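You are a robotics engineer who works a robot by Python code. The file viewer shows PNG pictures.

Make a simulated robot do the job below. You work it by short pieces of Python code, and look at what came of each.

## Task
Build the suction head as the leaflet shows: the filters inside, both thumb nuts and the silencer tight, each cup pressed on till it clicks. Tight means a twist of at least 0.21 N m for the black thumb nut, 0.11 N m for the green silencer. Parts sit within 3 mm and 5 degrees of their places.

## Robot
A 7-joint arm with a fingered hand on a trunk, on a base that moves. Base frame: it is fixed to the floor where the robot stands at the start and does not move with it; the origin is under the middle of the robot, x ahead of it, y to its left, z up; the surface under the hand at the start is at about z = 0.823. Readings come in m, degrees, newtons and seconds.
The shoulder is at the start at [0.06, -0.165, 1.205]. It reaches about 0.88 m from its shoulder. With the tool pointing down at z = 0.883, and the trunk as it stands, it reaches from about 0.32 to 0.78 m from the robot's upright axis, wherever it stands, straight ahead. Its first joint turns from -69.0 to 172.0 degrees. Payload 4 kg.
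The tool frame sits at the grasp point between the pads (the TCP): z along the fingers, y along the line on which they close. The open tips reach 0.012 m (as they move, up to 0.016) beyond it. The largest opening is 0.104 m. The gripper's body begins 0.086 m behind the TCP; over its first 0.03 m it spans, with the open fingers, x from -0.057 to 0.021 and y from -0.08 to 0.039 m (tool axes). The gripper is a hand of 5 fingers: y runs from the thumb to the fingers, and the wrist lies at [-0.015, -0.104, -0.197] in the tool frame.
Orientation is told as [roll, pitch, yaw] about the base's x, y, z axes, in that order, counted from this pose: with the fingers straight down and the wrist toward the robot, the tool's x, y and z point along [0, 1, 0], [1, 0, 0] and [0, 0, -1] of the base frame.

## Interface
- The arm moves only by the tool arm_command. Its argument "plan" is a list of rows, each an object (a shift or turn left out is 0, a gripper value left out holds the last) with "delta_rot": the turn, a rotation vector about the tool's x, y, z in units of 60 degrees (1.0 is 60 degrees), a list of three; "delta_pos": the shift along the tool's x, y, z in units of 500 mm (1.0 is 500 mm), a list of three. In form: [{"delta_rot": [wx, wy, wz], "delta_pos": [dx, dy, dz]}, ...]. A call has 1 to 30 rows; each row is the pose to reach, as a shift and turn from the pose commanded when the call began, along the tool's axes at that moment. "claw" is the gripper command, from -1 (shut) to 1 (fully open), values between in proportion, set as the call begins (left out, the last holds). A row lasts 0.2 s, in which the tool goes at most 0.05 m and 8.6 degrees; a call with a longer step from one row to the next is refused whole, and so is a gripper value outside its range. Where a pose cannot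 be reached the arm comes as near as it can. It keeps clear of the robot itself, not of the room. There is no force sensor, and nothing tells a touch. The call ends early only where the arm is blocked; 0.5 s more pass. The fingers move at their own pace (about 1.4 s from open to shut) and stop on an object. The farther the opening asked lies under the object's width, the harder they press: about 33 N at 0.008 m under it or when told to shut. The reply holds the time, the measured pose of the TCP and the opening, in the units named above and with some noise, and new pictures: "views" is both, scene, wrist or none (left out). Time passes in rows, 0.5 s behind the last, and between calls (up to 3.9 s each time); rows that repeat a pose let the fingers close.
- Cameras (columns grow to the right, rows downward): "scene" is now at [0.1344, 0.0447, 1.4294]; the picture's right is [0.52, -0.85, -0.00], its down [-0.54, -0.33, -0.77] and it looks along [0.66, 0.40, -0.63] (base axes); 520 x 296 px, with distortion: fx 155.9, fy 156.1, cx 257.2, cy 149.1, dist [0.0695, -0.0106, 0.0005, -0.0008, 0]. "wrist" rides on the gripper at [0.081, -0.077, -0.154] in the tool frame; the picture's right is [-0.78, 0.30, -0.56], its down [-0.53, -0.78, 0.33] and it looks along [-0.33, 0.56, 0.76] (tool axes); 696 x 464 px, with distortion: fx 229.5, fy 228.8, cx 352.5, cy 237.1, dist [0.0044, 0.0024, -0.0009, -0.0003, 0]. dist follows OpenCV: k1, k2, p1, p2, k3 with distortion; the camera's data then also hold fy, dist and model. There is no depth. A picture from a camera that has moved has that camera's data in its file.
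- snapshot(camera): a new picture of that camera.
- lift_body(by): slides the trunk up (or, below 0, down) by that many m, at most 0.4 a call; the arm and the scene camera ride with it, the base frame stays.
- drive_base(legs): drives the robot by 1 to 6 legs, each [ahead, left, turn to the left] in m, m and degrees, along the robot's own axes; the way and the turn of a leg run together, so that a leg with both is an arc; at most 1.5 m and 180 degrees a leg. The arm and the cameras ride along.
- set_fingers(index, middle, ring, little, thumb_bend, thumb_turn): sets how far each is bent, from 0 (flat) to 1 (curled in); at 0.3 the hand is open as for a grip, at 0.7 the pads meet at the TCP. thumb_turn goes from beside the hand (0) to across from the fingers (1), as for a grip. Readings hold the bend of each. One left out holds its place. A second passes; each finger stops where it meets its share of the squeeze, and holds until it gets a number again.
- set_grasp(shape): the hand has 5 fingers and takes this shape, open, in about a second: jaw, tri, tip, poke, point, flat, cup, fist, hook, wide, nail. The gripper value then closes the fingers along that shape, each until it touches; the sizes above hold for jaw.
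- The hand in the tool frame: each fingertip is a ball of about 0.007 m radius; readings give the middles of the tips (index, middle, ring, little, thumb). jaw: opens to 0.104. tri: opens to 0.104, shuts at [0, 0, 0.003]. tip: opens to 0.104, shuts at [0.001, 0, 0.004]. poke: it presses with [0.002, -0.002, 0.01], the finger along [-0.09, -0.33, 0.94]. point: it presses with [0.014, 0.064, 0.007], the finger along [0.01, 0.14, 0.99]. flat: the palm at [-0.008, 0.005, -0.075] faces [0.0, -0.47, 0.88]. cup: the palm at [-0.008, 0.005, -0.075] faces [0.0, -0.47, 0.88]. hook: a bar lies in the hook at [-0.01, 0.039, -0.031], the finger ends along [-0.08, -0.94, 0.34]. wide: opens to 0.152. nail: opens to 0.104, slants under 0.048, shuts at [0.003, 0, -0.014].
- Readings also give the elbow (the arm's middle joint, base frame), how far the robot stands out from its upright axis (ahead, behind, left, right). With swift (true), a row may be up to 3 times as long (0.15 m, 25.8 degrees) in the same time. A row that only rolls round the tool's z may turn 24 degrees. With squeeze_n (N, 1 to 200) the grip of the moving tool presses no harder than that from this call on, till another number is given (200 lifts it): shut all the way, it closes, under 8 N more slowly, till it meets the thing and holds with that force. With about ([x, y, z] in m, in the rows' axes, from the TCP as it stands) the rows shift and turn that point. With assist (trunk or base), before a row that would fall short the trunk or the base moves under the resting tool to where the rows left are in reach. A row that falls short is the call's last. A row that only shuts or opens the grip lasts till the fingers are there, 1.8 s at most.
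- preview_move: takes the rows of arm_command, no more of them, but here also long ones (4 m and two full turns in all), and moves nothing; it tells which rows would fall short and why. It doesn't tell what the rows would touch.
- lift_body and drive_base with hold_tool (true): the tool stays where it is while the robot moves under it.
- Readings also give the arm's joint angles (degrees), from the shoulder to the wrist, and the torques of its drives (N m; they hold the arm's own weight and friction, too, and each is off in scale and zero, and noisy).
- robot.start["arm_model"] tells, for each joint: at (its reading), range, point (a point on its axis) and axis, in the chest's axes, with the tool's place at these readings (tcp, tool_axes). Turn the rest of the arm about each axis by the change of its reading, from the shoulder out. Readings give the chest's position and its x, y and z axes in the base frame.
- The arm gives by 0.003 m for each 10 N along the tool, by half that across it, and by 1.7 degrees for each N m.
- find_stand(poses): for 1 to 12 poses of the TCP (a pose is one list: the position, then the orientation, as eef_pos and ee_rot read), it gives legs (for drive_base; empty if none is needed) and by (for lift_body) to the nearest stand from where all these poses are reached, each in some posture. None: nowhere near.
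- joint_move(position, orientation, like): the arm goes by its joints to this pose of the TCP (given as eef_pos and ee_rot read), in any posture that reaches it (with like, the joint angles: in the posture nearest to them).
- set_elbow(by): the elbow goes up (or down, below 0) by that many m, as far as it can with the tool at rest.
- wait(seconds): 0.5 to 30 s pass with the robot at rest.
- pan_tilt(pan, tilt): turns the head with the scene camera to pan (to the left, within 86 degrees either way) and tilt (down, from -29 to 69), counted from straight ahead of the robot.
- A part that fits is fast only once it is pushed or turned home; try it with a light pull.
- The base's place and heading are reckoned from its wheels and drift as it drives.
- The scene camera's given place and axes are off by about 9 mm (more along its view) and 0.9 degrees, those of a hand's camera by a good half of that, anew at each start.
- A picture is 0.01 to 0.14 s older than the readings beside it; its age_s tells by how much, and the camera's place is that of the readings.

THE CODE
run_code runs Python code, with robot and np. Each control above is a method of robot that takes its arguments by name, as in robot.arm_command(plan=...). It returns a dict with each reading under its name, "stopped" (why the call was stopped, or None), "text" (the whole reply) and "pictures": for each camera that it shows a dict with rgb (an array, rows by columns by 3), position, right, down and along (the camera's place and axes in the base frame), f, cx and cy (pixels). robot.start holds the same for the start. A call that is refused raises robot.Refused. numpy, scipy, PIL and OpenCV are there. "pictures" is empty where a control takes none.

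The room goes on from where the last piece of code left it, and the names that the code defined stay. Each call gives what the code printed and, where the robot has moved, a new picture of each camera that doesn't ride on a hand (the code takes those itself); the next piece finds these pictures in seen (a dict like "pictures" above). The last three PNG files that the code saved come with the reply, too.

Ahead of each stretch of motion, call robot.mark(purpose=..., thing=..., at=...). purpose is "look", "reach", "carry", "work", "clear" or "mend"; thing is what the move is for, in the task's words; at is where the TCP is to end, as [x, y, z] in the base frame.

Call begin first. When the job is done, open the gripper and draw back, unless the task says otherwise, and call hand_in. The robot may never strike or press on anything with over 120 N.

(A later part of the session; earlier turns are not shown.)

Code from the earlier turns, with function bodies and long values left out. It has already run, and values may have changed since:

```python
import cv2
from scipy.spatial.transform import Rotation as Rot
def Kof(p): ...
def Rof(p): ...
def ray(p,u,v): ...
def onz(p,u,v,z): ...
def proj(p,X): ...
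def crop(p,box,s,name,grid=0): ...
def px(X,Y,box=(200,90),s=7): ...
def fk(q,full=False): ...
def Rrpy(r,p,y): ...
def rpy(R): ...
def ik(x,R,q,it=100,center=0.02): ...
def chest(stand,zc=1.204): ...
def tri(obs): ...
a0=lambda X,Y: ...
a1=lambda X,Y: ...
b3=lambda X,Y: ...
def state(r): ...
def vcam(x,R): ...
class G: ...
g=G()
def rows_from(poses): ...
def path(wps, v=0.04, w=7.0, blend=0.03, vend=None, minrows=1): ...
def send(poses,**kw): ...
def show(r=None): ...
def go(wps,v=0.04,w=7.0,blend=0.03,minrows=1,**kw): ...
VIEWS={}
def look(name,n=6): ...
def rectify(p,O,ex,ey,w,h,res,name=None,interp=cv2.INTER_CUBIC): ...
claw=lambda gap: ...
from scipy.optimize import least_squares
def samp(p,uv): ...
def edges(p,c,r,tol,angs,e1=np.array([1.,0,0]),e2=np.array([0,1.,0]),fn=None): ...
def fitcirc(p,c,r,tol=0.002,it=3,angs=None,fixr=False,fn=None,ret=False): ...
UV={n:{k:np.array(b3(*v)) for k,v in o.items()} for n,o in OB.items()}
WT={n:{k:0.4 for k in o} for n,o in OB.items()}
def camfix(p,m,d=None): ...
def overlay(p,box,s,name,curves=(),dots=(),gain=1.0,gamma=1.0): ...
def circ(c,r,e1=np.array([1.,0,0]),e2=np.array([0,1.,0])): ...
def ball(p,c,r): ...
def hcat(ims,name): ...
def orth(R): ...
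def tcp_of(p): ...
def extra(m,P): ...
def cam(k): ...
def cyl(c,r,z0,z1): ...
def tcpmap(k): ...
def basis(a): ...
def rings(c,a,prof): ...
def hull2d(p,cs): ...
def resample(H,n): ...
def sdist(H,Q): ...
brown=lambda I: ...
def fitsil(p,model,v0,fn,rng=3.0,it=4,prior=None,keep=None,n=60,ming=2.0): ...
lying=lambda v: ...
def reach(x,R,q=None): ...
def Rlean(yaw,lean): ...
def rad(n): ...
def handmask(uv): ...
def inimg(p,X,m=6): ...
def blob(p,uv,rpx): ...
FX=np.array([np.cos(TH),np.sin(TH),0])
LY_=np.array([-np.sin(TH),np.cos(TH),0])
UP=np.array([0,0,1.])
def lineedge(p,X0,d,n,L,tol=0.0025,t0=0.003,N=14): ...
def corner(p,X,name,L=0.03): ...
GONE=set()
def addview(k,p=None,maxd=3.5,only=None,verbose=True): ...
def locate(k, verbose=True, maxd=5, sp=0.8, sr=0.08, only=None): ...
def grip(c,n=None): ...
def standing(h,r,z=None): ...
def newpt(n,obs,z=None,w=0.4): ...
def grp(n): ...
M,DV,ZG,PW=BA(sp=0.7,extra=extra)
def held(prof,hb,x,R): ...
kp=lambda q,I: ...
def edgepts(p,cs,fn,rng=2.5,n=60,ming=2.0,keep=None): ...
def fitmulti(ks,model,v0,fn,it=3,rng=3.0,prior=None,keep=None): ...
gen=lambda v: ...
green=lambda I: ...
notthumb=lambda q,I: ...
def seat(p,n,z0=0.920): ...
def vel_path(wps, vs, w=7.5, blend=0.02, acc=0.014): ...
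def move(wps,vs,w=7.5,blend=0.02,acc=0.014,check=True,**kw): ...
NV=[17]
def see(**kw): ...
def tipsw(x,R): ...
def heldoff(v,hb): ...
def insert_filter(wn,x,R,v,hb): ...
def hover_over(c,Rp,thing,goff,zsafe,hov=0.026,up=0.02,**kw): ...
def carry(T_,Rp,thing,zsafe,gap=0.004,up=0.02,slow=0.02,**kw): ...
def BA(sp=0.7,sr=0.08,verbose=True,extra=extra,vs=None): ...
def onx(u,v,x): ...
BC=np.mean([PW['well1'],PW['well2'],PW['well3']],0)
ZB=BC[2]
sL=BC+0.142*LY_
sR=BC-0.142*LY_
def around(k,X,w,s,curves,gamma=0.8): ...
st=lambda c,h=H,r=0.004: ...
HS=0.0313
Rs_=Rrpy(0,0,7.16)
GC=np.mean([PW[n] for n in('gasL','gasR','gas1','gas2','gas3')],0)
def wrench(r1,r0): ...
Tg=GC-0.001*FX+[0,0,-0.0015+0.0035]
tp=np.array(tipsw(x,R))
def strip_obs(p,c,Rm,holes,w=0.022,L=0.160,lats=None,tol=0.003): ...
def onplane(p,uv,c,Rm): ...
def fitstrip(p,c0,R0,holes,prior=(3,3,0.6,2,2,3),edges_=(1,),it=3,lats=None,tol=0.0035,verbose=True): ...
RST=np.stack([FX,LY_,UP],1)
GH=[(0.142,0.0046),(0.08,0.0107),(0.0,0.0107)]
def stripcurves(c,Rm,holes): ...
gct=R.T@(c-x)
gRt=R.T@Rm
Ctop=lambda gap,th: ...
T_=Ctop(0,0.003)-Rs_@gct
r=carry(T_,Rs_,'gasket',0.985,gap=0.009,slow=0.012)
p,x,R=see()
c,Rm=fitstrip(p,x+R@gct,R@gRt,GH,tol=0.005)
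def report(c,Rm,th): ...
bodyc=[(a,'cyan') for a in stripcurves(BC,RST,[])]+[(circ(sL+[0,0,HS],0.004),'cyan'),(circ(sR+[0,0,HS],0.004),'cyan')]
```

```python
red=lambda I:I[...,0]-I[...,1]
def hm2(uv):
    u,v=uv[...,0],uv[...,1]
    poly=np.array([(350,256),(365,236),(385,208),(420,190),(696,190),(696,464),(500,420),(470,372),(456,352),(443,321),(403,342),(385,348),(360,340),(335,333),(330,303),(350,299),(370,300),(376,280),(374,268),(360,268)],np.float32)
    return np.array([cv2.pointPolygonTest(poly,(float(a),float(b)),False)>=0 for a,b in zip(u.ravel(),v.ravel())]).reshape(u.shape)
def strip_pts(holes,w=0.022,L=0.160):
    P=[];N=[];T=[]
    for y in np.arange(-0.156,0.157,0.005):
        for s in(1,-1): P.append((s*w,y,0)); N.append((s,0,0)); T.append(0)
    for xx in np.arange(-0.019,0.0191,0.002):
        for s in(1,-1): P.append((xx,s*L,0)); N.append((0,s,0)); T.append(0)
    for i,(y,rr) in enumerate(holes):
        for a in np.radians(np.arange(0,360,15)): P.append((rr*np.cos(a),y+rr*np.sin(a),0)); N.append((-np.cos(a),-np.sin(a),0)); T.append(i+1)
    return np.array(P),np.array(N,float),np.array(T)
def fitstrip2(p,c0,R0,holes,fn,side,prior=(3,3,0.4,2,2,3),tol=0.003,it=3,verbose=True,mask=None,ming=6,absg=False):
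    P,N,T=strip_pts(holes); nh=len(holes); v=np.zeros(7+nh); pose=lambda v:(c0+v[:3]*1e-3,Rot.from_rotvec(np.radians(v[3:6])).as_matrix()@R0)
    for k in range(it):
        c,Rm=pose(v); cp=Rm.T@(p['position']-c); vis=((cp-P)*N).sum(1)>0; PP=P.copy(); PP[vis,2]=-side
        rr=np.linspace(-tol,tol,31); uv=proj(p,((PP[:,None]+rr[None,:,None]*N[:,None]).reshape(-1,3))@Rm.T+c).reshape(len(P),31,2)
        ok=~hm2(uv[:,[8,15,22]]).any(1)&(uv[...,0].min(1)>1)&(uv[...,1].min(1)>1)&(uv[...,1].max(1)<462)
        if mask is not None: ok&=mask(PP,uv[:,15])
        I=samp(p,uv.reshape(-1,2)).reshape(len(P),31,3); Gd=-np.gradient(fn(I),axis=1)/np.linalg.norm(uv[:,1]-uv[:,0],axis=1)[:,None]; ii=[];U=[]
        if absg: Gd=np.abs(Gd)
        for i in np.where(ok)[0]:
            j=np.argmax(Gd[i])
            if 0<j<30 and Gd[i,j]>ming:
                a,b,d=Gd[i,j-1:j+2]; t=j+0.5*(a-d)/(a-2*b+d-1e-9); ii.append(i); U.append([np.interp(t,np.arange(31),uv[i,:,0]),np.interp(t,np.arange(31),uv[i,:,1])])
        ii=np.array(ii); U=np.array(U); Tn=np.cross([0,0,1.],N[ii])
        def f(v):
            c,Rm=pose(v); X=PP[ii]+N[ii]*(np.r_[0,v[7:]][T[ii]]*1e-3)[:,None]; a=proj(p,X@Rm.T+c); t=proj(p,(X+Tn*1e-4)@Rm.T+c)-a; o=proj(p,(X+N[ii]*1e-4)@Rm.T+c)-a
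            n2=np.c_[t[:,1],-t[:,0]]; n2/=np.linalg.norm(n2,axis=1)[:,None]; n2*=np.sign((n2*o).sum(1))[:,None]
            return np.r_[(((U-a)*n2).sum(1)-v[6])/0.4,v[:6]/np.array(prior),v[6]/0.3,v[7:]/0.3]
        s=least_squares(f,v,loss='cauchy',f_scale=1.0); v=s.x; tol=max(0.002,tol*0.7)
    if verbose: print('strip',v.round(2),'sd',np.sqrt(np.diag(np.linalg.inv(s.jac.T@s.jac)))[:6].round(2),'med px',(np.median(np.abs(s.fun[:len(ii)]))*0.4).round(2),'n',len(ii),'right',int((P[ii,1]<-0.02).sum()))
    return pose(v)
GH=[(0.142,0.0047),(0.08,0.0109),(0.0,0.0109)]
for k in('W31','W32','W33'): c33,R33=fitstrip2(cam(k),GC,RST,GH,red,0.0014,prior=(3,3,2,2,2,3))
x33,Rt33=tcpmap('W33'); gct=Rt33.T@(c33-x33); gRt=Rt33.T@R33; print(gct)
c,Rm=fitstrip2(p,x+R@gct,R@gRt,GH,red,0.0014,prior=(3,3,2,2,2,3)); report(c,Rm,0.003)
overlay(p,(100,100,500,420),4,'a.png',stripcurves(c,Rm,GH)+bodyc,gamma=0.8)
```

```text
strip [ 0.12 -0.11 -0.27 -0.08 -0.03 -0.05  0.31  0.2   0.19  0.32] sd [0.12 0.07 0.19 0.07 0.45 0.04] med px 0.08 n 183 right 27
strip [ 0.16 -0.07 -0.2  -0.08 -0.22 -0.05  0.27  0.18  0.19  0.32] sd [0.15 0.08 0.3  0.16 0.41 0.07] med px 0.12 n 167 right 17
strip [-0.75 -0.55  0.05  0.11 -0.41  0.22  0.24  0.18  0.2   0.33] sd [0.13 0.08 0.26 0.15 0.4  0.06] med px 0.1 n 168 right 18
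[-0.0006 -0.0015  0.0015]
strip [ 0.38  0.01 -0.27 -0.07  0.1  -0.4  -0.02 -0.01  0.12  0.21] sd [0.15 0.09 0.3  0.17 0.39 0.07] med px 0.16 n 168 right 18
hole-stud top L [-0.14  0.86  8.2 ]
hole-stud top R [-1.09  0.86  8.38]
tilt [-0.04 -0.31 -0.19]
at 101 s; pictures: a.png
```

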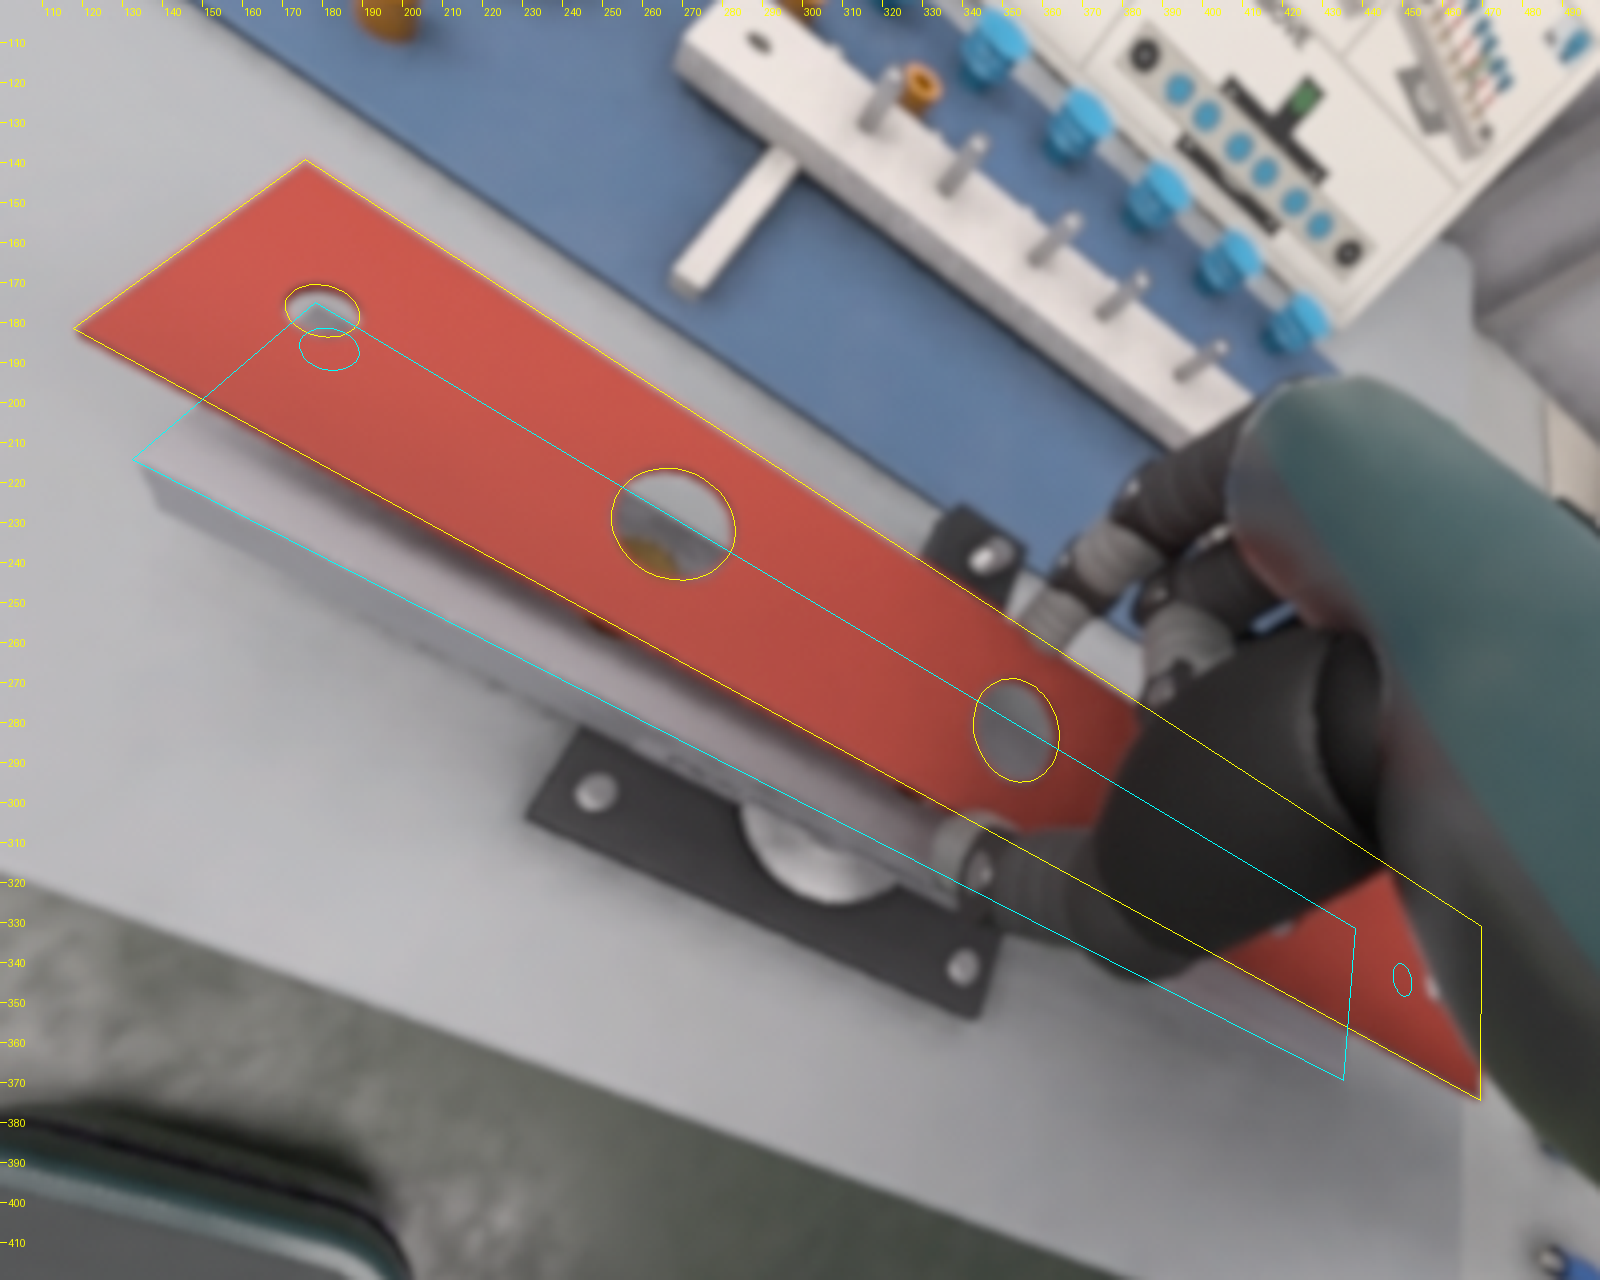

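```python
def strip_target(c,Rm,x,R,th,gap,roll=True):
    # TCP pose that puts the strip square over the studs with its underside gap over their tops
    Rt=R.T@Rm; ct=R.T@(c-x); rv=Rot.from_matrix(RST.T@Rm).as_rotvec()
    dR=RST@Rot.from_rotvec([-rv[0]*roll,0,-rv[2]]).as_matrix()@RST.T; Rn=dR@R
    return BC+[0,0,HS+gap+th]-Rn@ct,Rn
def servo(xt,Rt,x,R,v=0.003,via=None,**kw):
    # move by the measured difference
    dx=xt-x; Rn=Rt@R.T@g.R; w=[]
    if via is not None: w.append((g.x+np.r_[dx[:2],via],Rn))
    w.append((g.x+dx,Rn)); return move(w,[v]*len(w),blend=0.0005,acc=min(v,0.003),**kw)
g.x=x.copy()
xt,Rt=strip_target(c,Rm,x,R,0.003,0.0015); gct=R.T@(c-x); gRt=R.T@Rm
r=servo(xt,Rt,x,R,0.003)
p,x,R=see()
c,Rm=fitstrip2(p,x+R@gct,R@gRt,GH,red,0.0014,prior=(1,1,0.4,1,1,1)); report(c,Rm,0.003)
i1=overlay(p,(155,155,215,205),12,None,stripcurves(c,Rm,GH)+bodyc,gamma=0.8); i2=overlay(p,(420,325,480,385),10,None,stripcurves(c,Rm,GH+[(-0.142,0.0047)])+bodyc,gamma=0.8); hcat([i1,i2],'a.png')
```

```text
t 101.6 pos [0.3422 0.1599 0.9501] rot [0.0, 0.0, 7.2] err mm [ 1.  -1.9  0.4] gap 0.0383 q [109.4, 43.5, -124.1, 139.6, -135.4, 73.4, -72.6] tq [13.99, -1.08, 5.83, -0.78, -0.39, 0.03, -0.01] chest z 1.2047
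W35 n 6 rms 0.1 d [ 0.02 -0.04 -0.01 -0.24 -0.29  0.49] TCP [0.3415 0.1606 0.9508] vs cmd mm [ 0.3 -1.2  1.1] rot err [-0.06  0.12 -0.17]
strip [-0.01 -0.04  0.02  0.04  0.05  0.   -0.03  0.14  0.15  0.24] sd [0.12 0.09 0.25 0.15 0.37 0.06] med px 0.16 n 168 right 18
hole-stud top L [ 0.61 -1.26  2.83]
hole-stud top R [-0.34 -1.25  2.43]
tilt [ 0.08 -0.18 -0.19]
at 102 s; pictures: scene, a.png
```

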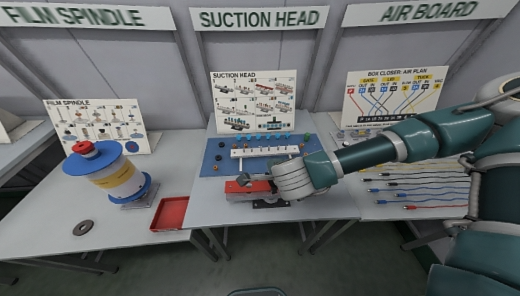

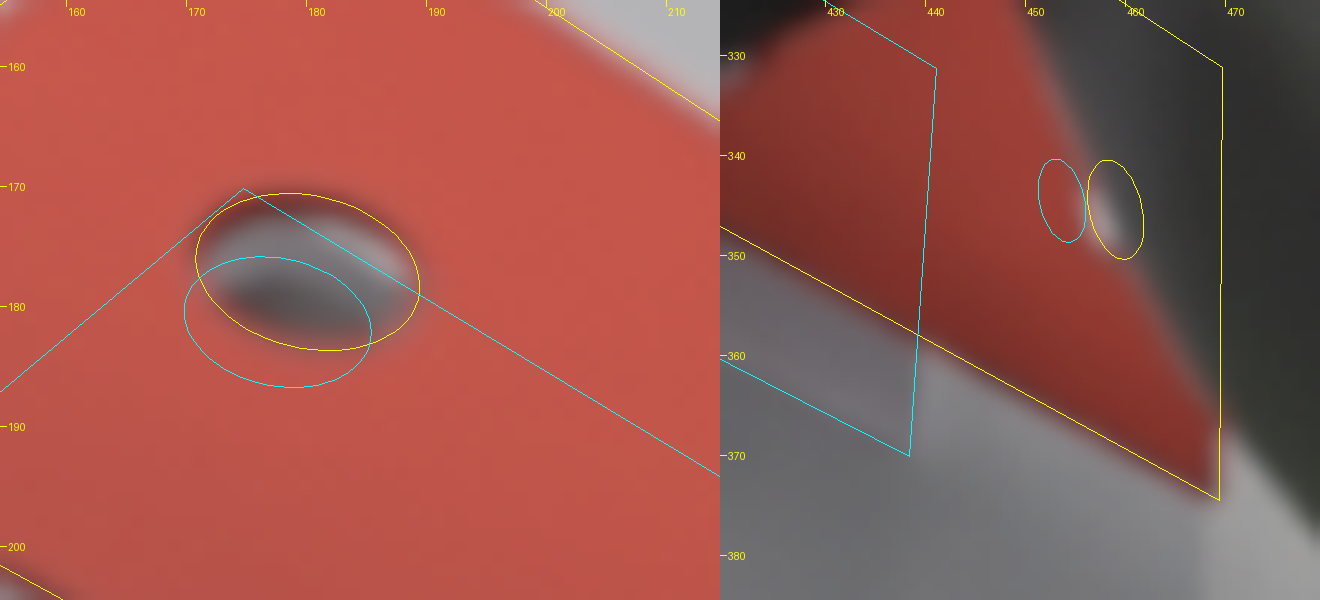

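```python
gct=R.T@(c-x); gRt=R.T@Rm
xt,Rt=strip_target(c,Rm,x,R,0.003,-0.004)
r=servo(xt,Rt,x,R,0.0015,via=-0.001); print(r['fingertips'][0],r['fingertips'][4])
p,x,R=see()
c,Rm=fitstrip2(p,x+R@gct,R@gRt,GH,red,0.0014,prior=(1,1,0.4,2,2,1)); report(c,Rm,0.003)
i1=overlay(p,(155,145,215,205),10,None,stripcurves(c,Rm,GH)+bodyc,gamma=0.8); i2=overlay(p,(420,325,480,385),10,None,stripcurves(c,Rm,GH+[(-0.142,0.0047)])+bodyc,gamma=0.8); hcat([i1,i2],'a.png')
```

```text
t 103.1 pos [0.3403 0.1639 0.9446] rot [0.1, 0.1, 7.7] err mm [-0.6  0.9  1.5] gap 0.0383 q [108.3, 43.2, -124.5, 139.3, -136.8, 73.1, -72.4] tq [13.88, -0.93, 5.16, -0.89, -0.6, 0.13, 0.08] chest z 1.2047
[-0.0001, 0.0256, 0.0046] [-0.0006, -0.0282, 0.0028]
W36 n 5 rms 0.06 d [ 0.03 -0.05  0.02 -0.16 -0.11  0.65] TCP [0.3417 0.1623 0.9443] vs cmd mm [ 0.8 -0.7  1.2] rot err [0.13 0.1  0.11]
strip [ 0.06 -0.35  0.3  -1.17 -0.05  0.03 -0.07  0.12  0.25  0.33] sd [0.14 0.09 0.3  0.16 0.41 0.06] med px 0.1 n 168 right 18
hole-stud top L [-0.14  0.04 -6.04]
hole-stud top R [ 1.37  0.08 -1.2 ]
tilt [-0.98 -0.11  0.31]
at 103 s; pictures: scene, a.png
```

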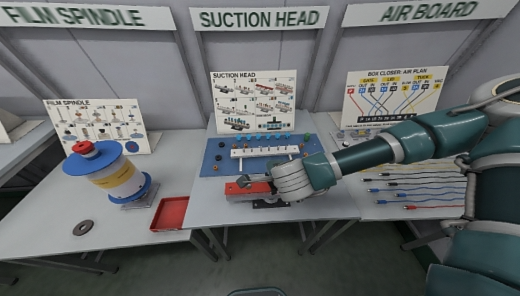

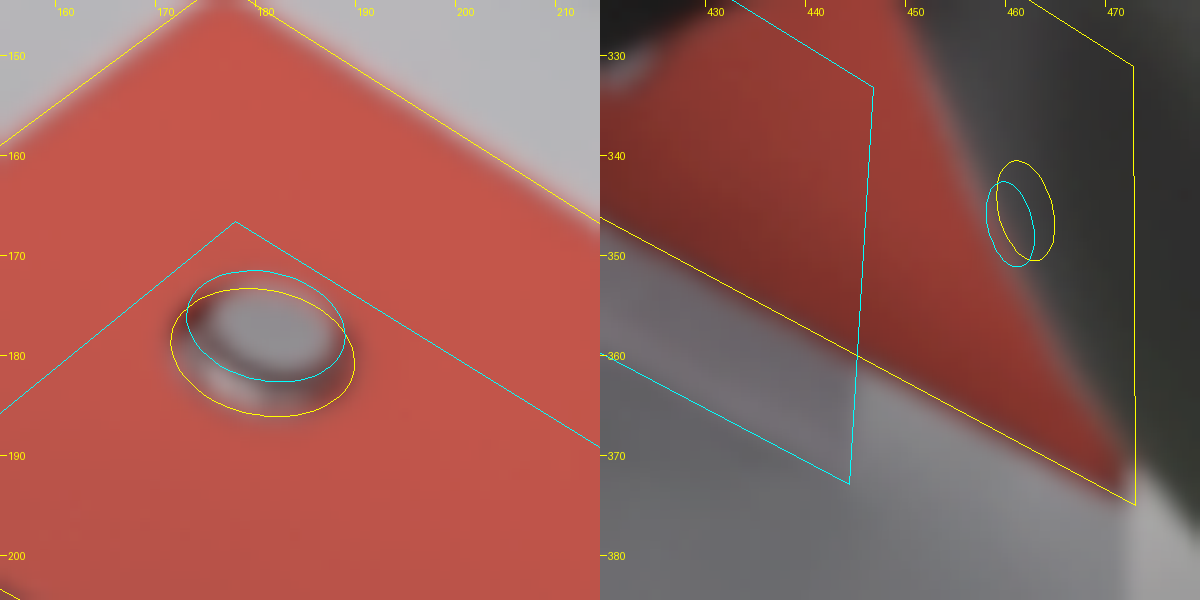

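```python
dR=Rot.from_euler('z',-0.38,degrees=True).as_matrix()
r=move([(g.x-0.0007*FX+[0,0,-0.0003],dR@g.R)],[0.0004],acc=0.001); print(r['fingertips'][0],r['fingertips'][4])
p,x,R=see()
c,Rm=fitstrip2(p,x+R@gct,R@gRt,GH,red,0.0014,prior=(1,1,0.4,2,2,1)); report(c,Rm,0.003)
i1=overlay(p,(155,145,215,205),10,None,stripcurves(c,Rm,GH)+bodyc,gamma=0.8); i2=overlay(p,(420,325,480,385),10,None,stripcurves(c,Rm,GH+[(-0.142,0.0047)])+bodyc,gamma=0.8); hcat([i1,i2],'a.png')
```

```text
t 104.0 pos [0.3399 0.1612 0.9445] rot [0.1, 0.1, 7.1] err mm [-0.3 -1.7  1.7] gap 0.038 q [108.1, 43.0, -124.4, 139.4, -136.7, 73.5, -71.6] tq [13.57, -0.6, 6.02, -0.35, -0.54, 0.13, 0.06] chest z 1.2047
[-0.0001, 0.0256, 0.0046] [-0.0006, -0.0282, 0.0028]
W37 n 7 rms 0.12 d [ 0.08 -0.08  0.09 -0.01  0.45  0.64] TCP [0.3412 0.1622 0.9434] vs cmd mm [ 1.  -0.7  0.7] rot err [0.22 0.18 0.04]
strip [ 0.19 -0.42  0.26 -1.56  0.2   0.49 -0.01  0.1   0.22  0.26] sd [0.14 0.08 0.28 0.16 0.39 0.06] med px 0.11 n 164 right 17
hole-stud top L [-0.62 -0.15 -7.55]
hole-stud top R [ 0.96 -0.08 -1.43]
tilt [-1.24  0.24  0.32]
at 104 s; pictures: scene, a.png
```

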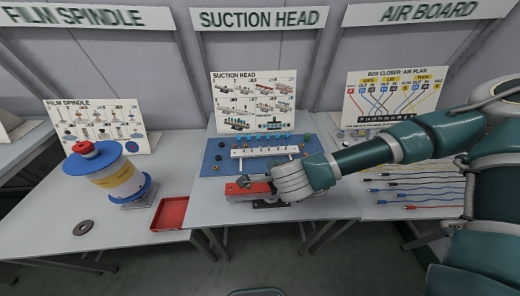

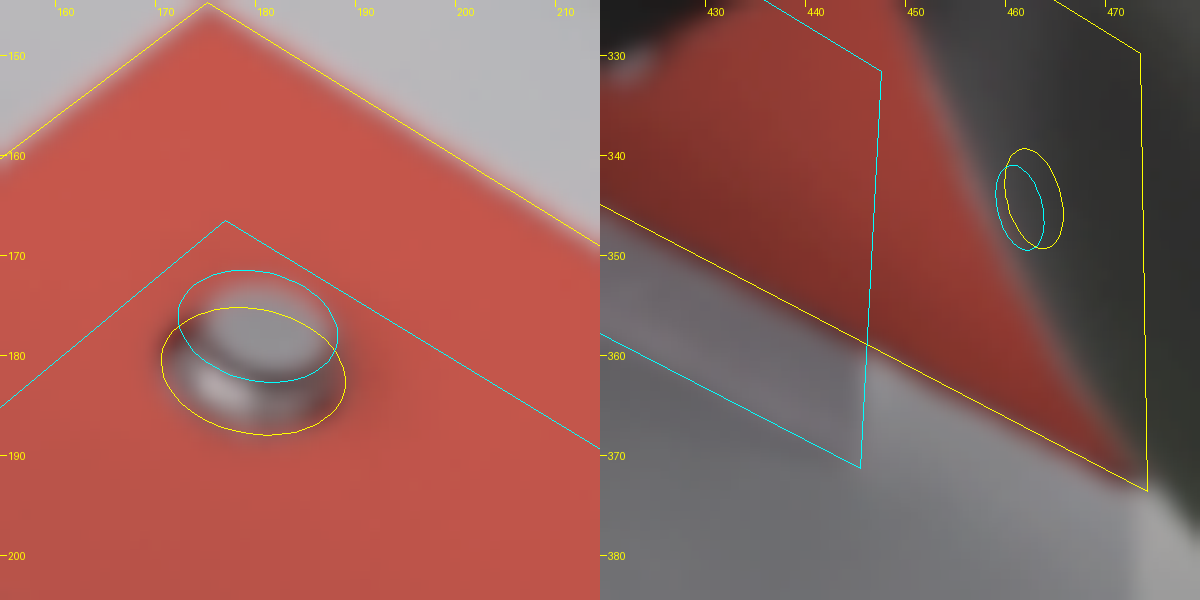

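```python
dR=Rot.from_euler('z',-0.9,degrees=True).as_matrix()
r=move([(g.x-0.0007*FX,dR@g.R)],[0.0003],w=0.4,acc=0.001); print(r['fingertips'][0],r['fingertips'][4])
p,x,R=see()
c,Rm=fitstrip2(p,x+R@gct,R@gRt,GH,red,0.0014,prior=(1,1,0.4,2,2,1),tol=0.004); report(c,Rm,0.003)
i1=overlay(p,(155,145,215,205),10,None,stripcurves(c,Rm,GH)+bodyc,gamma=0.8); i2=overlay(p,(420,325,480,385),10,None,stripcurves(c,Rm,GH+[(-0.142,0.0047)])+bodyc,gamma=0.8); hcat([i1,i2],'a.png')
```

```text
t 105.1 pos [0.339  0.1625 0.9441] rot [-0.3, 0.2, 6.5] err mm [-0.5 -0.3  1.3] gap 0.0379 q [108.2, 42.5, -124.2, 139.5, -136.1, 74.5, -71.2] tq [14.22, 0.14, 5.69, -0.38, -0.42, 0.09, 0.1] chest z 1.2047
[-0.0001, 0.0256, 0.0046] [-0.0006, -0.0282, 0.0028]
W38 n 5 rms 0.07 d [-0.01 -0.02  0.01 -0.37 -0.05  0.36] TCP [0.3397 0.1621 0.9446] vs cmd mm [ 0.1 -0.7  1.8] rot err [-0.33  0.29  0.22]
strip [ 0.49 -0.56  0.19 -1.14  0.4   0.81  0.01  0.08  0.23  0.21] sd [0.13 0.08 0.25 0.15 0.39 0.06] med px 0.13 n 164 right 17
hole-stud top L [-0.95 -0.22 -6.71]
hole-stud top R [-1.3  -0.14 -0.07]
tilt [-1.34  0.55 -0.08]
at 105 s; pictures: scene, a.png
```

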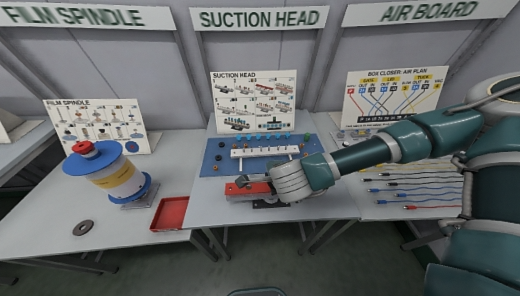

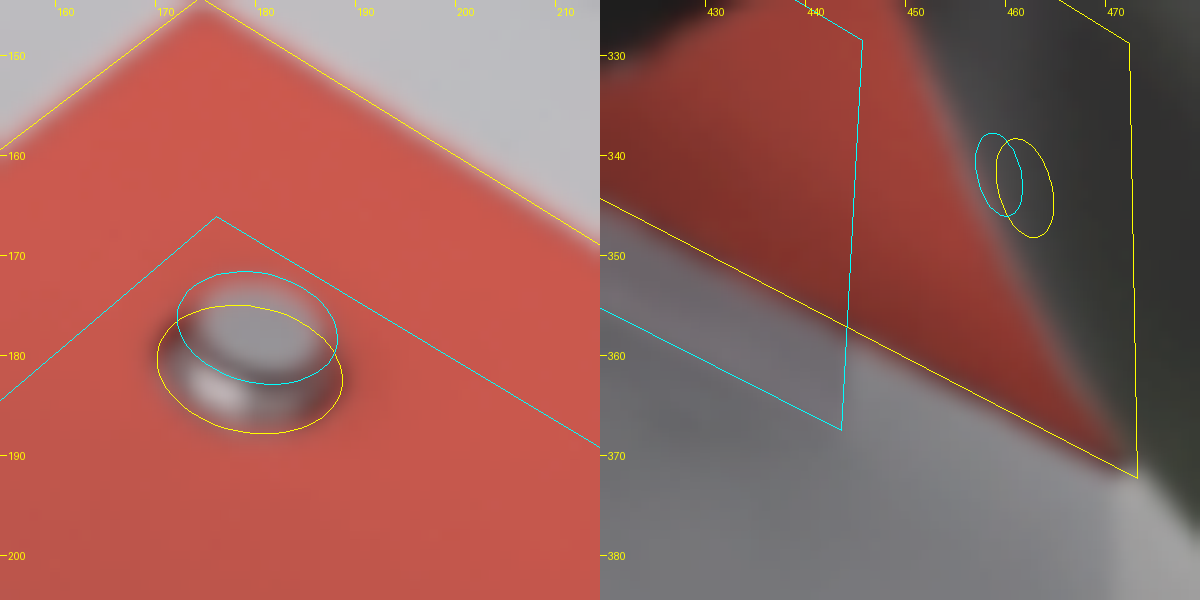

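```python
def stn(X,Y,z): return np.r_[(BC+X*FX+Y*LY_)[:2],z]
def tost(P): return np.array([(P-BC)@FX,(P-BC)@LY_,P[2]])
print('baseNL',tost(tri([(cam('W13'),b3(394,857)),(cam('W26'),px(633,675,(0,0),2)),(cam('W34'),px(525,819,(100,100),4))])[0]))
print('baseNR',tost(tri([(cam('W13'),b3(858,991)),(cam('W26'),px(825,690,(0,0),2)),(cam('W34'),px(978,1021,(100,100),4))])[0]))
print('tabFR',tost(tri([(cam('W20'),(307.2,208.5)),(cam('W13'),(288.5,200.5)),(cam('W29'),(349.5,353.5))])[0]))
print('tabFL',tost(tri([(cam('W20'),(285,214)),(cam('W13'),(268,188.5)),(cam('W29'),(320,339))])[0]))
print('mat',tost(PW['matNR']),tost(PW['matFL']))
print('bodyNL bottom',[tost(onz(cam('W34'),*px(158,508,(100,100),4),z)) for z in(0.885,0.89,0.895)])
print('table edge',tost(onz(cam('W34'),*px(30,880,(100,100),4),0.855)),tost(onz(cam('W34'),*px(1000,1225,(100,100),4),0.855)))
```

```text
baseNL [-0.0391  0.0694  0.855 ]
baseNR [-0.0393 -0.0686  0.8581]
tabFR [ 0.0831 -0.0128  0.8992]
tabFL [0.0839 0.012  0.8984]
mat [ 0.1097 -0.2901  0.855 ] [0.3494 0.2893 0.855 ]
bodyNL bottom [array([-0.0203,  0.1609,  0.885 ]), array([-0.0216,  0.1592,  0.89  ]), array([-0.0229,  0.1576,  0.895 ])]
table edge [-0.084   0.1392  0.855 ] [-0.0833 -0.0956  0.855 ]
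at 105 s; pictures: none, as the robot has not moved
```

```python
SEG={ # axis along which it runs, other coordinate, z, from, to
'bodyN':['Y',-0.022,ZB,-0.155,0.155],'bodyL':['X',0.160,ZB,-0.019,0.019],'bodyR':['X',-0.160,ZB,-0.019,0.019],'bodyF':['Y',0.022,ZB,-0.155,0.155],
'baseN':['Y',-0.0395,0.857,-0.066,0.066],'baseL':['X',0.0695,0.859,-0.036,-0.012],'baseR':['X',-0.0695,0.860,-0.036,-0.012],
'tabF':['Y',0.0838,0.899,-0.009,0.009],'tabR':['X',-0.0128,0.899,0.045,0.080],
'matN':['Y',0.1097,0.855,-0.28,0.28],'matL':['X',0.2895,0.855,0.115,0.34],'matR':['X',-0.290,0.855,0.115,0.34],'tableN':['Y',-0.0837,0.855,-0.25,0.25]}
SW=dict(bodyN=1,bodyL=1,bodyR=1,bodyF=1,baseN=0.7,baseL=0.5,baseR=0.7,tabF=0.7,tabR=0.7,matN=0.6,matL=0.6,matR=0.6,tableN=0.4)
def segpts(n,t,s=None):
    a,o,z,t0,t1=s or SEG[n]; t=np.asarray(t)
    XY=(o*FX+t[:,None]*LY_) if a=='Y' else (t[:,None]*FX+o*LY_)
    return np.c_[(BC+XY)[:,:2],np.full(len(t),z)]
def segobs(p,n,rng=2.5,occ=None):
    a,o,z,t0,t1=SEG[n]; t=np.linspace(t0,t1,int(np.clip((t1-t0)/0.006,7,36))); X=segpts(n,t)
    fr=((X-p['position'])@p['along'])>0.05; t=t[fr]; X=X[fr]
    if len(t)<4: return None
    uv=proj(p,X); d=proj(p,segpts(n,t+1e-4))-uv; N=np.c_[d[:,1],-d[:,0]]; N/=np.linalg.norm(N,axis=1)[:,None]
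    ok=(uv[:,0]>5)&(uv[:,0]<690)&(uv[:,1]>5)&(uv[:,1]<458)&~hm2(uv)&~hm2(uv+4*N)&~hm2(uv-4*N)
    if occ is not None: ok&=~occ(uv)
    t,uv,N=t[ok],uv[ok],N[ok]
    if len(t)<4: return None
    rr=np.linspace(-rng,rng,21); I=samp(p,(uv[:,None]+rr[None,:,None]*N[:,None]).reshape(-1,2)).reshape(len(t),21,3)
    Gd=np.linalg.norm(np.gradient(I,axis=1),axis=2)/(rr[1]-rr[0]); off=np.full(len(t),np.nan)
    for i in range(len(t)):
        j=np.argmax(Gd[i])
        if 0<j<20 and Gd[i,j]>4: a_,b,c_=Gd[i,j-1:j+2]; off[i]=rr[j]+0.5*(a_-c_)/(a_-2*b+c_-1e-9)*(rr[1]-rr[0])
    ok=~np.isnan(off)
    if ok.sum()<4: return None
    s=least_squares(lambda v:v[0]+v[1]*t[ok]*10-off[ok],[np.median(off[ok]),0],loss='cauchy',f_scale=0.2); good=ok.copy(); good[ok]=np.abs(s.fun)<0.45
    if good.sum()<max(4,0.4*len(t)): return None
    return t[good],uv[good]+off[good,None]*N[good]
def segres(p,n,ob,s=None):
    t,U=ob; a=proj(p,segpts(n,t,s)); d=proj(p,segpts(n,t+1e-4,s))-a; N=np.c_[d[:,1],-d[:,0]]; N/=np.linalg.norm(N,axis=1)[:,None]
    return ((U-a)*N).sum(1)
ks=['W1','W13','W14','W15','W16','W20','W21','W22','W26','W27','W28','W29','W30','W3','W4','W11','W17','W23']
for n in SEG:
    obs=[(k,segobs(cam(k),n)) for k in ks]; obs=[(k,o) for k,o in obs if o is not None]; s0=list(SEG[n])
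    if not obs: print(n,'none'); continue
    f=lambda v:np.concatenate([segres(cam(k),n,o,[s0[0],s0[1]+v[0]*1e-3,s0[2]+v[1]*1e-3,0,0])/np.sqrt(len(o[0]))/0.2 for k,o in obs]+[v/1.0])
    s=least_squares(f,[0,0],loss='soft_l1'); SEG[n][1]+=s.x[0]*1e-3; SEG[n][2]+=s.x[1]*1e-3
    print(n,s.x.round(2),{k:round(float(np.mean(segres(cam(k),n,o))),2) for k,o in obs})
```

```text
bodyN [-0.1   0.94] {'W1': 0.08, 'W13': 0.13, 'W14': 0.14, 'W15': 0.14, 'W16': 0.21, 'W20': 0.02, 'W21': 0.04, 'W22': 0.11, 'W26': -0.42, 'W27': -0.56, 'W28': -0.44}
bodyL [-0.24  0.71] {'W20': -0.12, 'W21': -0.05, 'W22': 0.18, 'W26': -0.04, 'W27': -0.02, 'W28': 0.03}
bodyR [-0.21  0.03] {'W1': -0.01}
bodyF [0.15 0.33] {'W1': -0.38, 'W13': 0.06, 'W14': -0.03, 'W15': -0.06, 'W16': 0.07, 'W20': -0.16, 'W21': -0.01, 'W22': 0.03, 'W27': -0.11, 'W28': 0.1, 'W29': 0.08}
baseN [-0.65 -1.19] {'W1': 0.1, 'W13': 0.11, 'W14': 0.13, 'W15': 0.17, 'W16': 0.21, 'W20': -0.05, 'W21': 0.0, 'W22': 0.07, 'W26': -0.47, 'W27': -0.51, 'W28': -0.47}
baseL [-0.18 -0.21] {'W13': 0.17, 'W14': -0.04, 'W15': -0.05, 'W16': -0.05}
baseR [ 0.5  -0.19] {'W13': -0.01, 'W14': -0.1, 'W15': 0.07, 'W16': 0.04}
tabF [-0.33  0.68] {'W1': -0.19, 'W13': 0.21, 'W14': 0.18, 'W20': 0.12, 'W21': 0.17, 'W22': 0.2, 'W29': -0.25, 'W30': -0.25, 'W23': 0.21}
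tabR [-0.57  0.71] {'W1': 0.79, 'W13': -0.13, 'W14': -0.24, 'W15': -0.23, 'W16': -0.23, 'W20': 0.2, 'W21': 0.2, 'W22': 0.19, 'W29': -0.12, 'W30': -0.02}
matN [-0.18 -2.26] {'W1': -0.01, 'W13': 0.24, 'W14': 0.26, 'W15': 0.26, 'W16': 0.29, 'W20': 0.06, 'W21': 0.09, 'W22': 0.04, 'W26': 0.23, 'W27': 0.17, 'W28': 0.22, 'W29': -0.11, 'W30': -0.18, 'W3': -0.27, 'W4': -0.54, 'W11': -0.3, 'W17': 0.96, 'W23': 1.06}
matL [-0.48  0.22] {'W1': 0.12, 'W26': 0.04, 'W27': -0.06, 'W28': -0.03, 'W29': -0.04}
matR [ 0.32 -0.32] {'W1': -0.12, 'W14': 0.01, 'W15': 0.2, 'W16': 0.18, 'W20': -0.03, 'W21': -0.09, 'W22': -0.12, 'W27': -0.12, 'W28': -0.12, 'W3': -0.26, 'W4': -0.11, 'W11': 0.61, 'W17': 0.08}
tableN [-1.17 -5.73] {'W1': 0.11, 'W13': 0.18, 'W14': 0.14, 'W15': 0.18, 'W16': 0.25, 'W20': -0.04, 'W21': -0.04, 'W22': 0.01, 'W26': -0.21, 'W27': -0.27, 'W28': -0.07}
at 105 s; pictures: none, as the robot has not moved
```

```python
SEGOFF={'bodyF'}
def locate(k,verbose=True,maxd=5,sp=0.8,sr=0.1,only=None,occ=None):
    DV[k]=DV.get(k,np.zeros(6))
    for it in range(2):
        for n in UV: UV[n].pop(k,None)
        addview(k,maxd=maxd if it==0 else 2,verbose=False,only=only); p=cam(k)
        ns=[n for n in PW if k in UV.get(n,{}) and (occ is None or not occ(UV[n][k][None])[0])]
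        so={n:segobs(p,n,3.0 if it==0 else 2.0,occ) for n in SEG if n not in SEGOFF}; so={n:o for n,o in so.items() if o is not None}
        X=np.array([PW[n] for n in ns]); U=np.array([UV[n][k] for n in ns]); w=np.array([WT[n][k] for n in ns])
        def f(d):
            q=camfix(VIEWS[k],M,d)
            return np.concatenate(([((proj(q,X)-U)*w[:,None]/0.2).ravel()] if ns else [])+[segres(q,n,o)*SW[n]*np.sqrt(min(3,len(o[0])/4)/len(o[0]))/0.25 for n,o in so.items()]+[d/np.array([sr]*3+[sp]*3)])
        s=least_squares(f,DV[k],loss='soft_l1',f_scale=1.0); DV[k]=s.x
    x,R=tcpmap(k)
    if verbose: print(k,'n',len(ns),{n:round(float(np.mean(segres(cam(k),n,o))),1) for n,o in so.items()},'sd',np.sqrt(np.diag(np.linalg.inv(s.jac.T@s.jac)))[3:].round(2),'TCP',x,'vs cmd',((x-g.x)*1000).round(1),'rot',np.degrees(Rot.from_matrix(R@g.R.T).as_rotvec()).round(2))
    return x,R
def occ_strip(k,ct,Rt,th,m=3):
    p=cam(k); x,R=tcpmap(k); c=x+R@ct; Rm=R@Rt
    H=hull2d(p,[c+np.array([[a,b,z] for a in(.022,-.022) for b in(.16,-.16) for z in(0,-th)])@Rm.T])
    return lambda uv: sdist(H,uv)<m
for k in('W34','W35','W36','W37','W38'):
    x,R=locate(k,occ=occ_strip(k,gct,gRt,0.003)); p=cam(k)
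    c,Rm=fitstrip2(p,x+R@gct,R@gRt,GH,red,0.0014,prior=(1,1,0.4,2,2,1),tol=0.004,verbose=False); report(c,Rm,0.003)
overlay(p,(380,300,490,390),10,'a.png',stripcurves(c,Rm,GH+[(-0.142,0.0047)])+bodyc,gamma=0.7)
```

```text
W34 n 6 {'bodyN': -0.0, 'baseN': 0.0, 'baseL': 0.5, 'baseR': 0.2, 'tabF': -0.0, 'matN': 0.3, 'matL': -0.1, 'tableN': 0.1} sd [0.24 0.43 0.36] TCP [0.3404 0.1622 0.9571] vs cmd [ 0.9 -0.7 14.3] rot [-0.03  0.09  0.96]
hole-stud top L [-0.33  0.49  8.77]
hole-stud top R [-1.06  0.49  8.92]
tilt [-0.03 -0.25 -0.15]
W35 n 6 {'bodyN': -0.0, 'baseN': 0.0, 'baseL': 0.4, 'baseR': 0.2, 'tabF': -0.0, 'matN': 0.3, 'matL': -0.0, 'tableN': 0.2} sd [0.21 0.41 0.32] TCP [0.3416 0.1603 0.951 ] vs cmd [ 2.1 -2.5  8.2] rot [0.02 0.15 0.97]
hole-stud top L [ 0.63 -1.51  3.01]
hole-stud top R [-0.09 -1.51  2.63]
tilt [ 0.08 -0.15 -0.15]
W36 n 5 {'bodyN': -0.0, 'baseN': -0.0, 'baseL': 0.4, 'baseR': 0.2, 'tabF': -0.1, 'matN': 0.3, 'matL': -0.0, 'tableN': 0.0} sd [0.21 0.4  0.33] TCP [0.3416 0.1619 0.945 ] vs cmd [ 2.1 -1.   2.2] rot [0.11 0.16 1.44]
hole-stud top L [-0.48 -0.42 -5.38]
hole-stud top R [ 1.31 -0.37 -0.49]
tilt [-0.99 -0.06  0.36]
W37 n 7 {'bodyN': -0.0, 'baseN': -0.0, 'baseL': 0.4, 'baseR': 0.2, 'tabF': 0.0, 'matN': 0.3, 'matL': 0.0, 'tableN': 0.0} sd [0.2  0.4  0.33] TCP [0.3413 0.1617 0.944 ] vs cmd [ 1.8 -1.2  1.2] rot [0.22 0.24 1.03]
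hole-stud top L [-0.8  -0.69 -7.  ]
hole-stud top R [ 1.21 -0.61 -0.87]
tilt [-1.24  0.3   0.4 ]
W38 n 5 {'bodyN': -0.0, 'baseN': 0.0, 'baseL': 0.5, 'baseR': 0.2, 'tabF': -0.1, 'matN': 0.2, 'matL': -0.0, 'tableN': 0.2} sd [0.2  0.43 0.33] TCP [0.3401 0.1617 0.9448] vs cmd [ 0.5 -1.1  2. ] rot [-0.34  0.31  0.32]
hole-stud top L [-0.83 -0.67 -6.53]
hole-stud top R [-0.69 -0.59  0.14]
tilt [-1.34  0.58  0.02]
at 105 s; pictures: a.png
```

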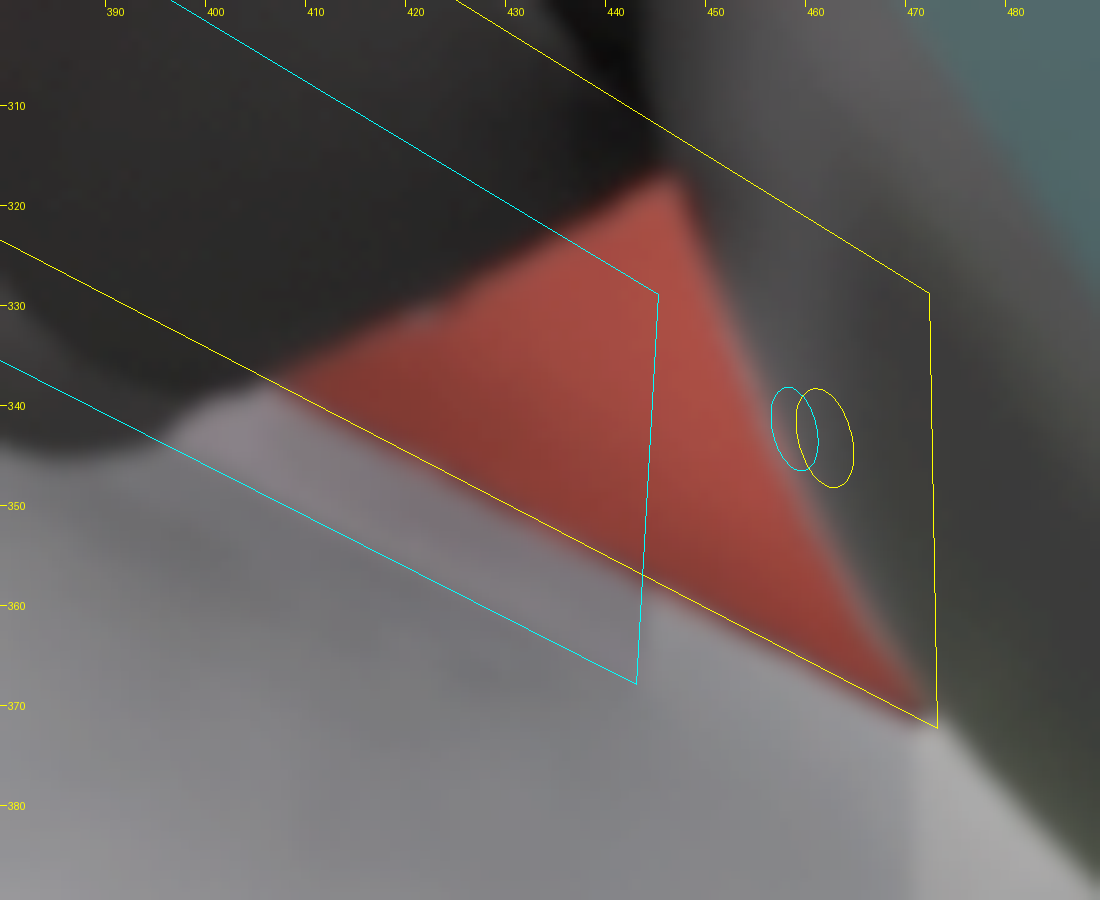

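```python
dR=Rot.from_euler('z',0.65,degrees=True).as_matrix()
r=move([(g.x+0.0007*FX+0.0007*LY_,dR@g.R)],[0.0003],w=0.3,acc=0.001); print(r['fingertips'][0],r['fingertips'][4])
def see_strip(ct,Rt,th,holes,fn,side,**kw):
    k='W%d'%NV[0]; NV[0]+=1; look(k); g.k=k; x,R=locate(k,occ=occ_strip(k,ct,Rt,th)); p=cam(k)
    c,Rm=fitstrip2(p,x+R@ct,R@Rt,holes,fn,side,prior=(1,1,0.4,2,2,1),tol=0.004,**kw); report(c,Rm,th)
    i1=overlay(p,(150,140,215,205),9,None,stripcurves(c,Rm,holes)+bodyc,gamma=0.8); i2=overlay(p,(415,320,480,385),9,None,stripcurves(c,Rm,holes+[(-0.142,0.0047)])+bodyc,gamma=0.8); hcat([i1,i2],'a.png')
    return p,x,R,c,Rm
p,x,R,c,Rm=see_strip(gct,gRt,0.003,GH,red,0.0014)
```

```text
t 106.3 pos [0.3411 0.162  0.9443] rot [-0.3, -0.2, 7.1] err mm [ 1.  -1.6  1.5] gap 0.0379 q [108.1, 42.7, -124.3, 139.3, -136.8, 74.1, -71.6] tq [13.86, -0.82, 5.47, -0.85, -0.52, 0.09, 0.03] chest z 1.2047
[-0.0001, 0.0256, 0.0046] [-0.0006, -0.0282, 0.0028]
W39 n 5 {'bodyN': -0.0, 'baseN': 0.0, 'baseL': 0.3, 'baseR': 0.2, 'tabF': -0.1, 'matN': 0.2, 'matL': -0.0, 'tableN': 0.1} sd [0.21 0.39 0.32] TCP [0.3416 0.1617 0.9446] vs cmd [ 1.5 -1.9  1.9] rot [-0.2  -0.17  0.19]
strip [ 0.4  -0.45  0.27 -0.56  0.68  0.49 -0.04  0.05  0.2   0.23] sd [0.15 0.08 0.32 0.16 0.39 0.07] med px 0.13 n 168 right 18
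hole-stud top L [ 0.2  -0.68 -4.9 ]
hole-stud top R [ 1.3  -0.66 -1.67]
tilt [-0.65  0.29  0.22]
at 106 s; pictures: scene, a.png
```

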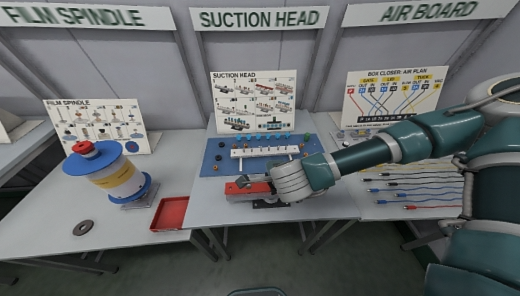

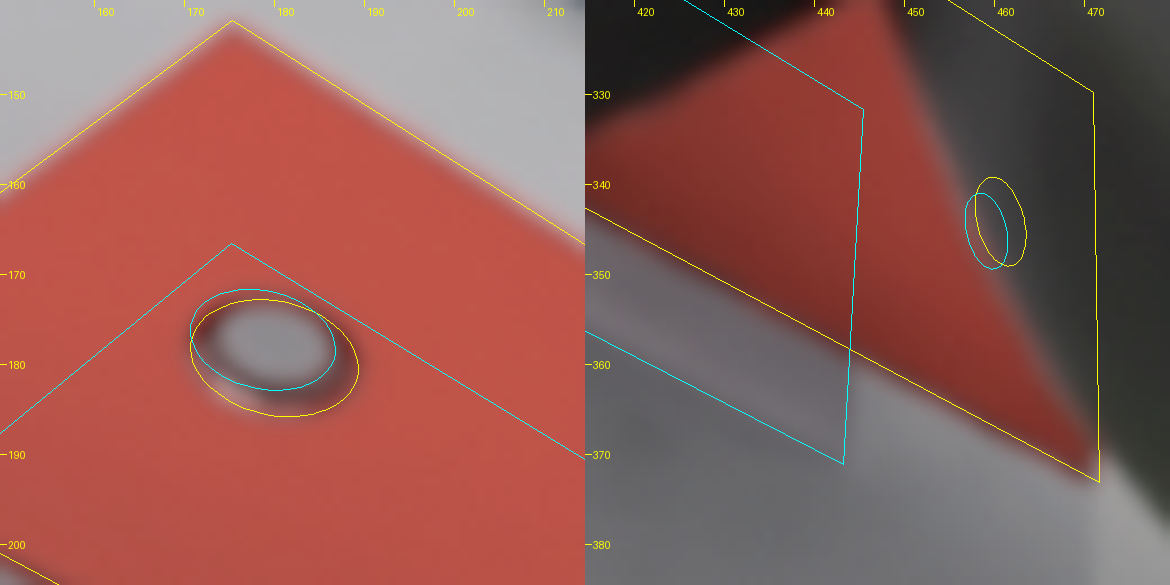

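```python
dR=Rot.from_euler('z',0.45,degrees=True).as_matrix()
r=move([(g.x+0.0002*FX+0.0005*LY_,dR@g.R),(g.x+0.0002*FX+0.0005*LY_+[0,0,-0.004],dR@g.R)],[0.0004,0.0012],w=0.3,acc=0.001,blend=0.0002); print(r['fingertips'][0],r['fingertips'][4])
p,x,R,c,Rm=see_strip(gct,gRt,0.003,GH,red,0.0014)
```

```text
t 107.9 pos [0.3415 0.1629 0.9398] rot [-0.3, -0.2, 7.5] err mm [ 1.2 -1.2  1. ] gap 0.0379 q [107.4, 42.6, -124.6, 139.1, -137.7, 73.7, -71.6] tq [14.05, -0.44, 5.52, -0.37, -0.56, 0.06, 0.02] chest z 1.2047
[-0.0001, 0.0256, 0.0046] [-0.0006, -0.0282, 0.0028]
W40 n 5 {'bodyN': -0.0, 'baseN': 0.1, 'baseL': 0.4, 'baseR': 0.2, 'tabF': -0.1, 'matN': 0.3, 'matL': 0.0, 'tableN': 0.1} sd [0.2  0.39 0.32] TCP [0.3415 0.1626 0.94  ] vs cmd [ 1.2 -1.6  1.2] rot [-0.17 -0.01  0.17]
strip [ 0.41 -0.34  0.26 -2.42  0.54  0.1   0.05  0.1   0.15  0.22] sd [0.14 0.09 0.28 0.15 0.39 0.06] med px 0.1 n 160 right 16
hole-stud top L [  0.07   0.05 -14.05]
hole-stud top R [ 1.42  0.31 -1.87]
tilt [-2.46  0.55  0.26]
at 108 s; pictures: scene, a.png
```

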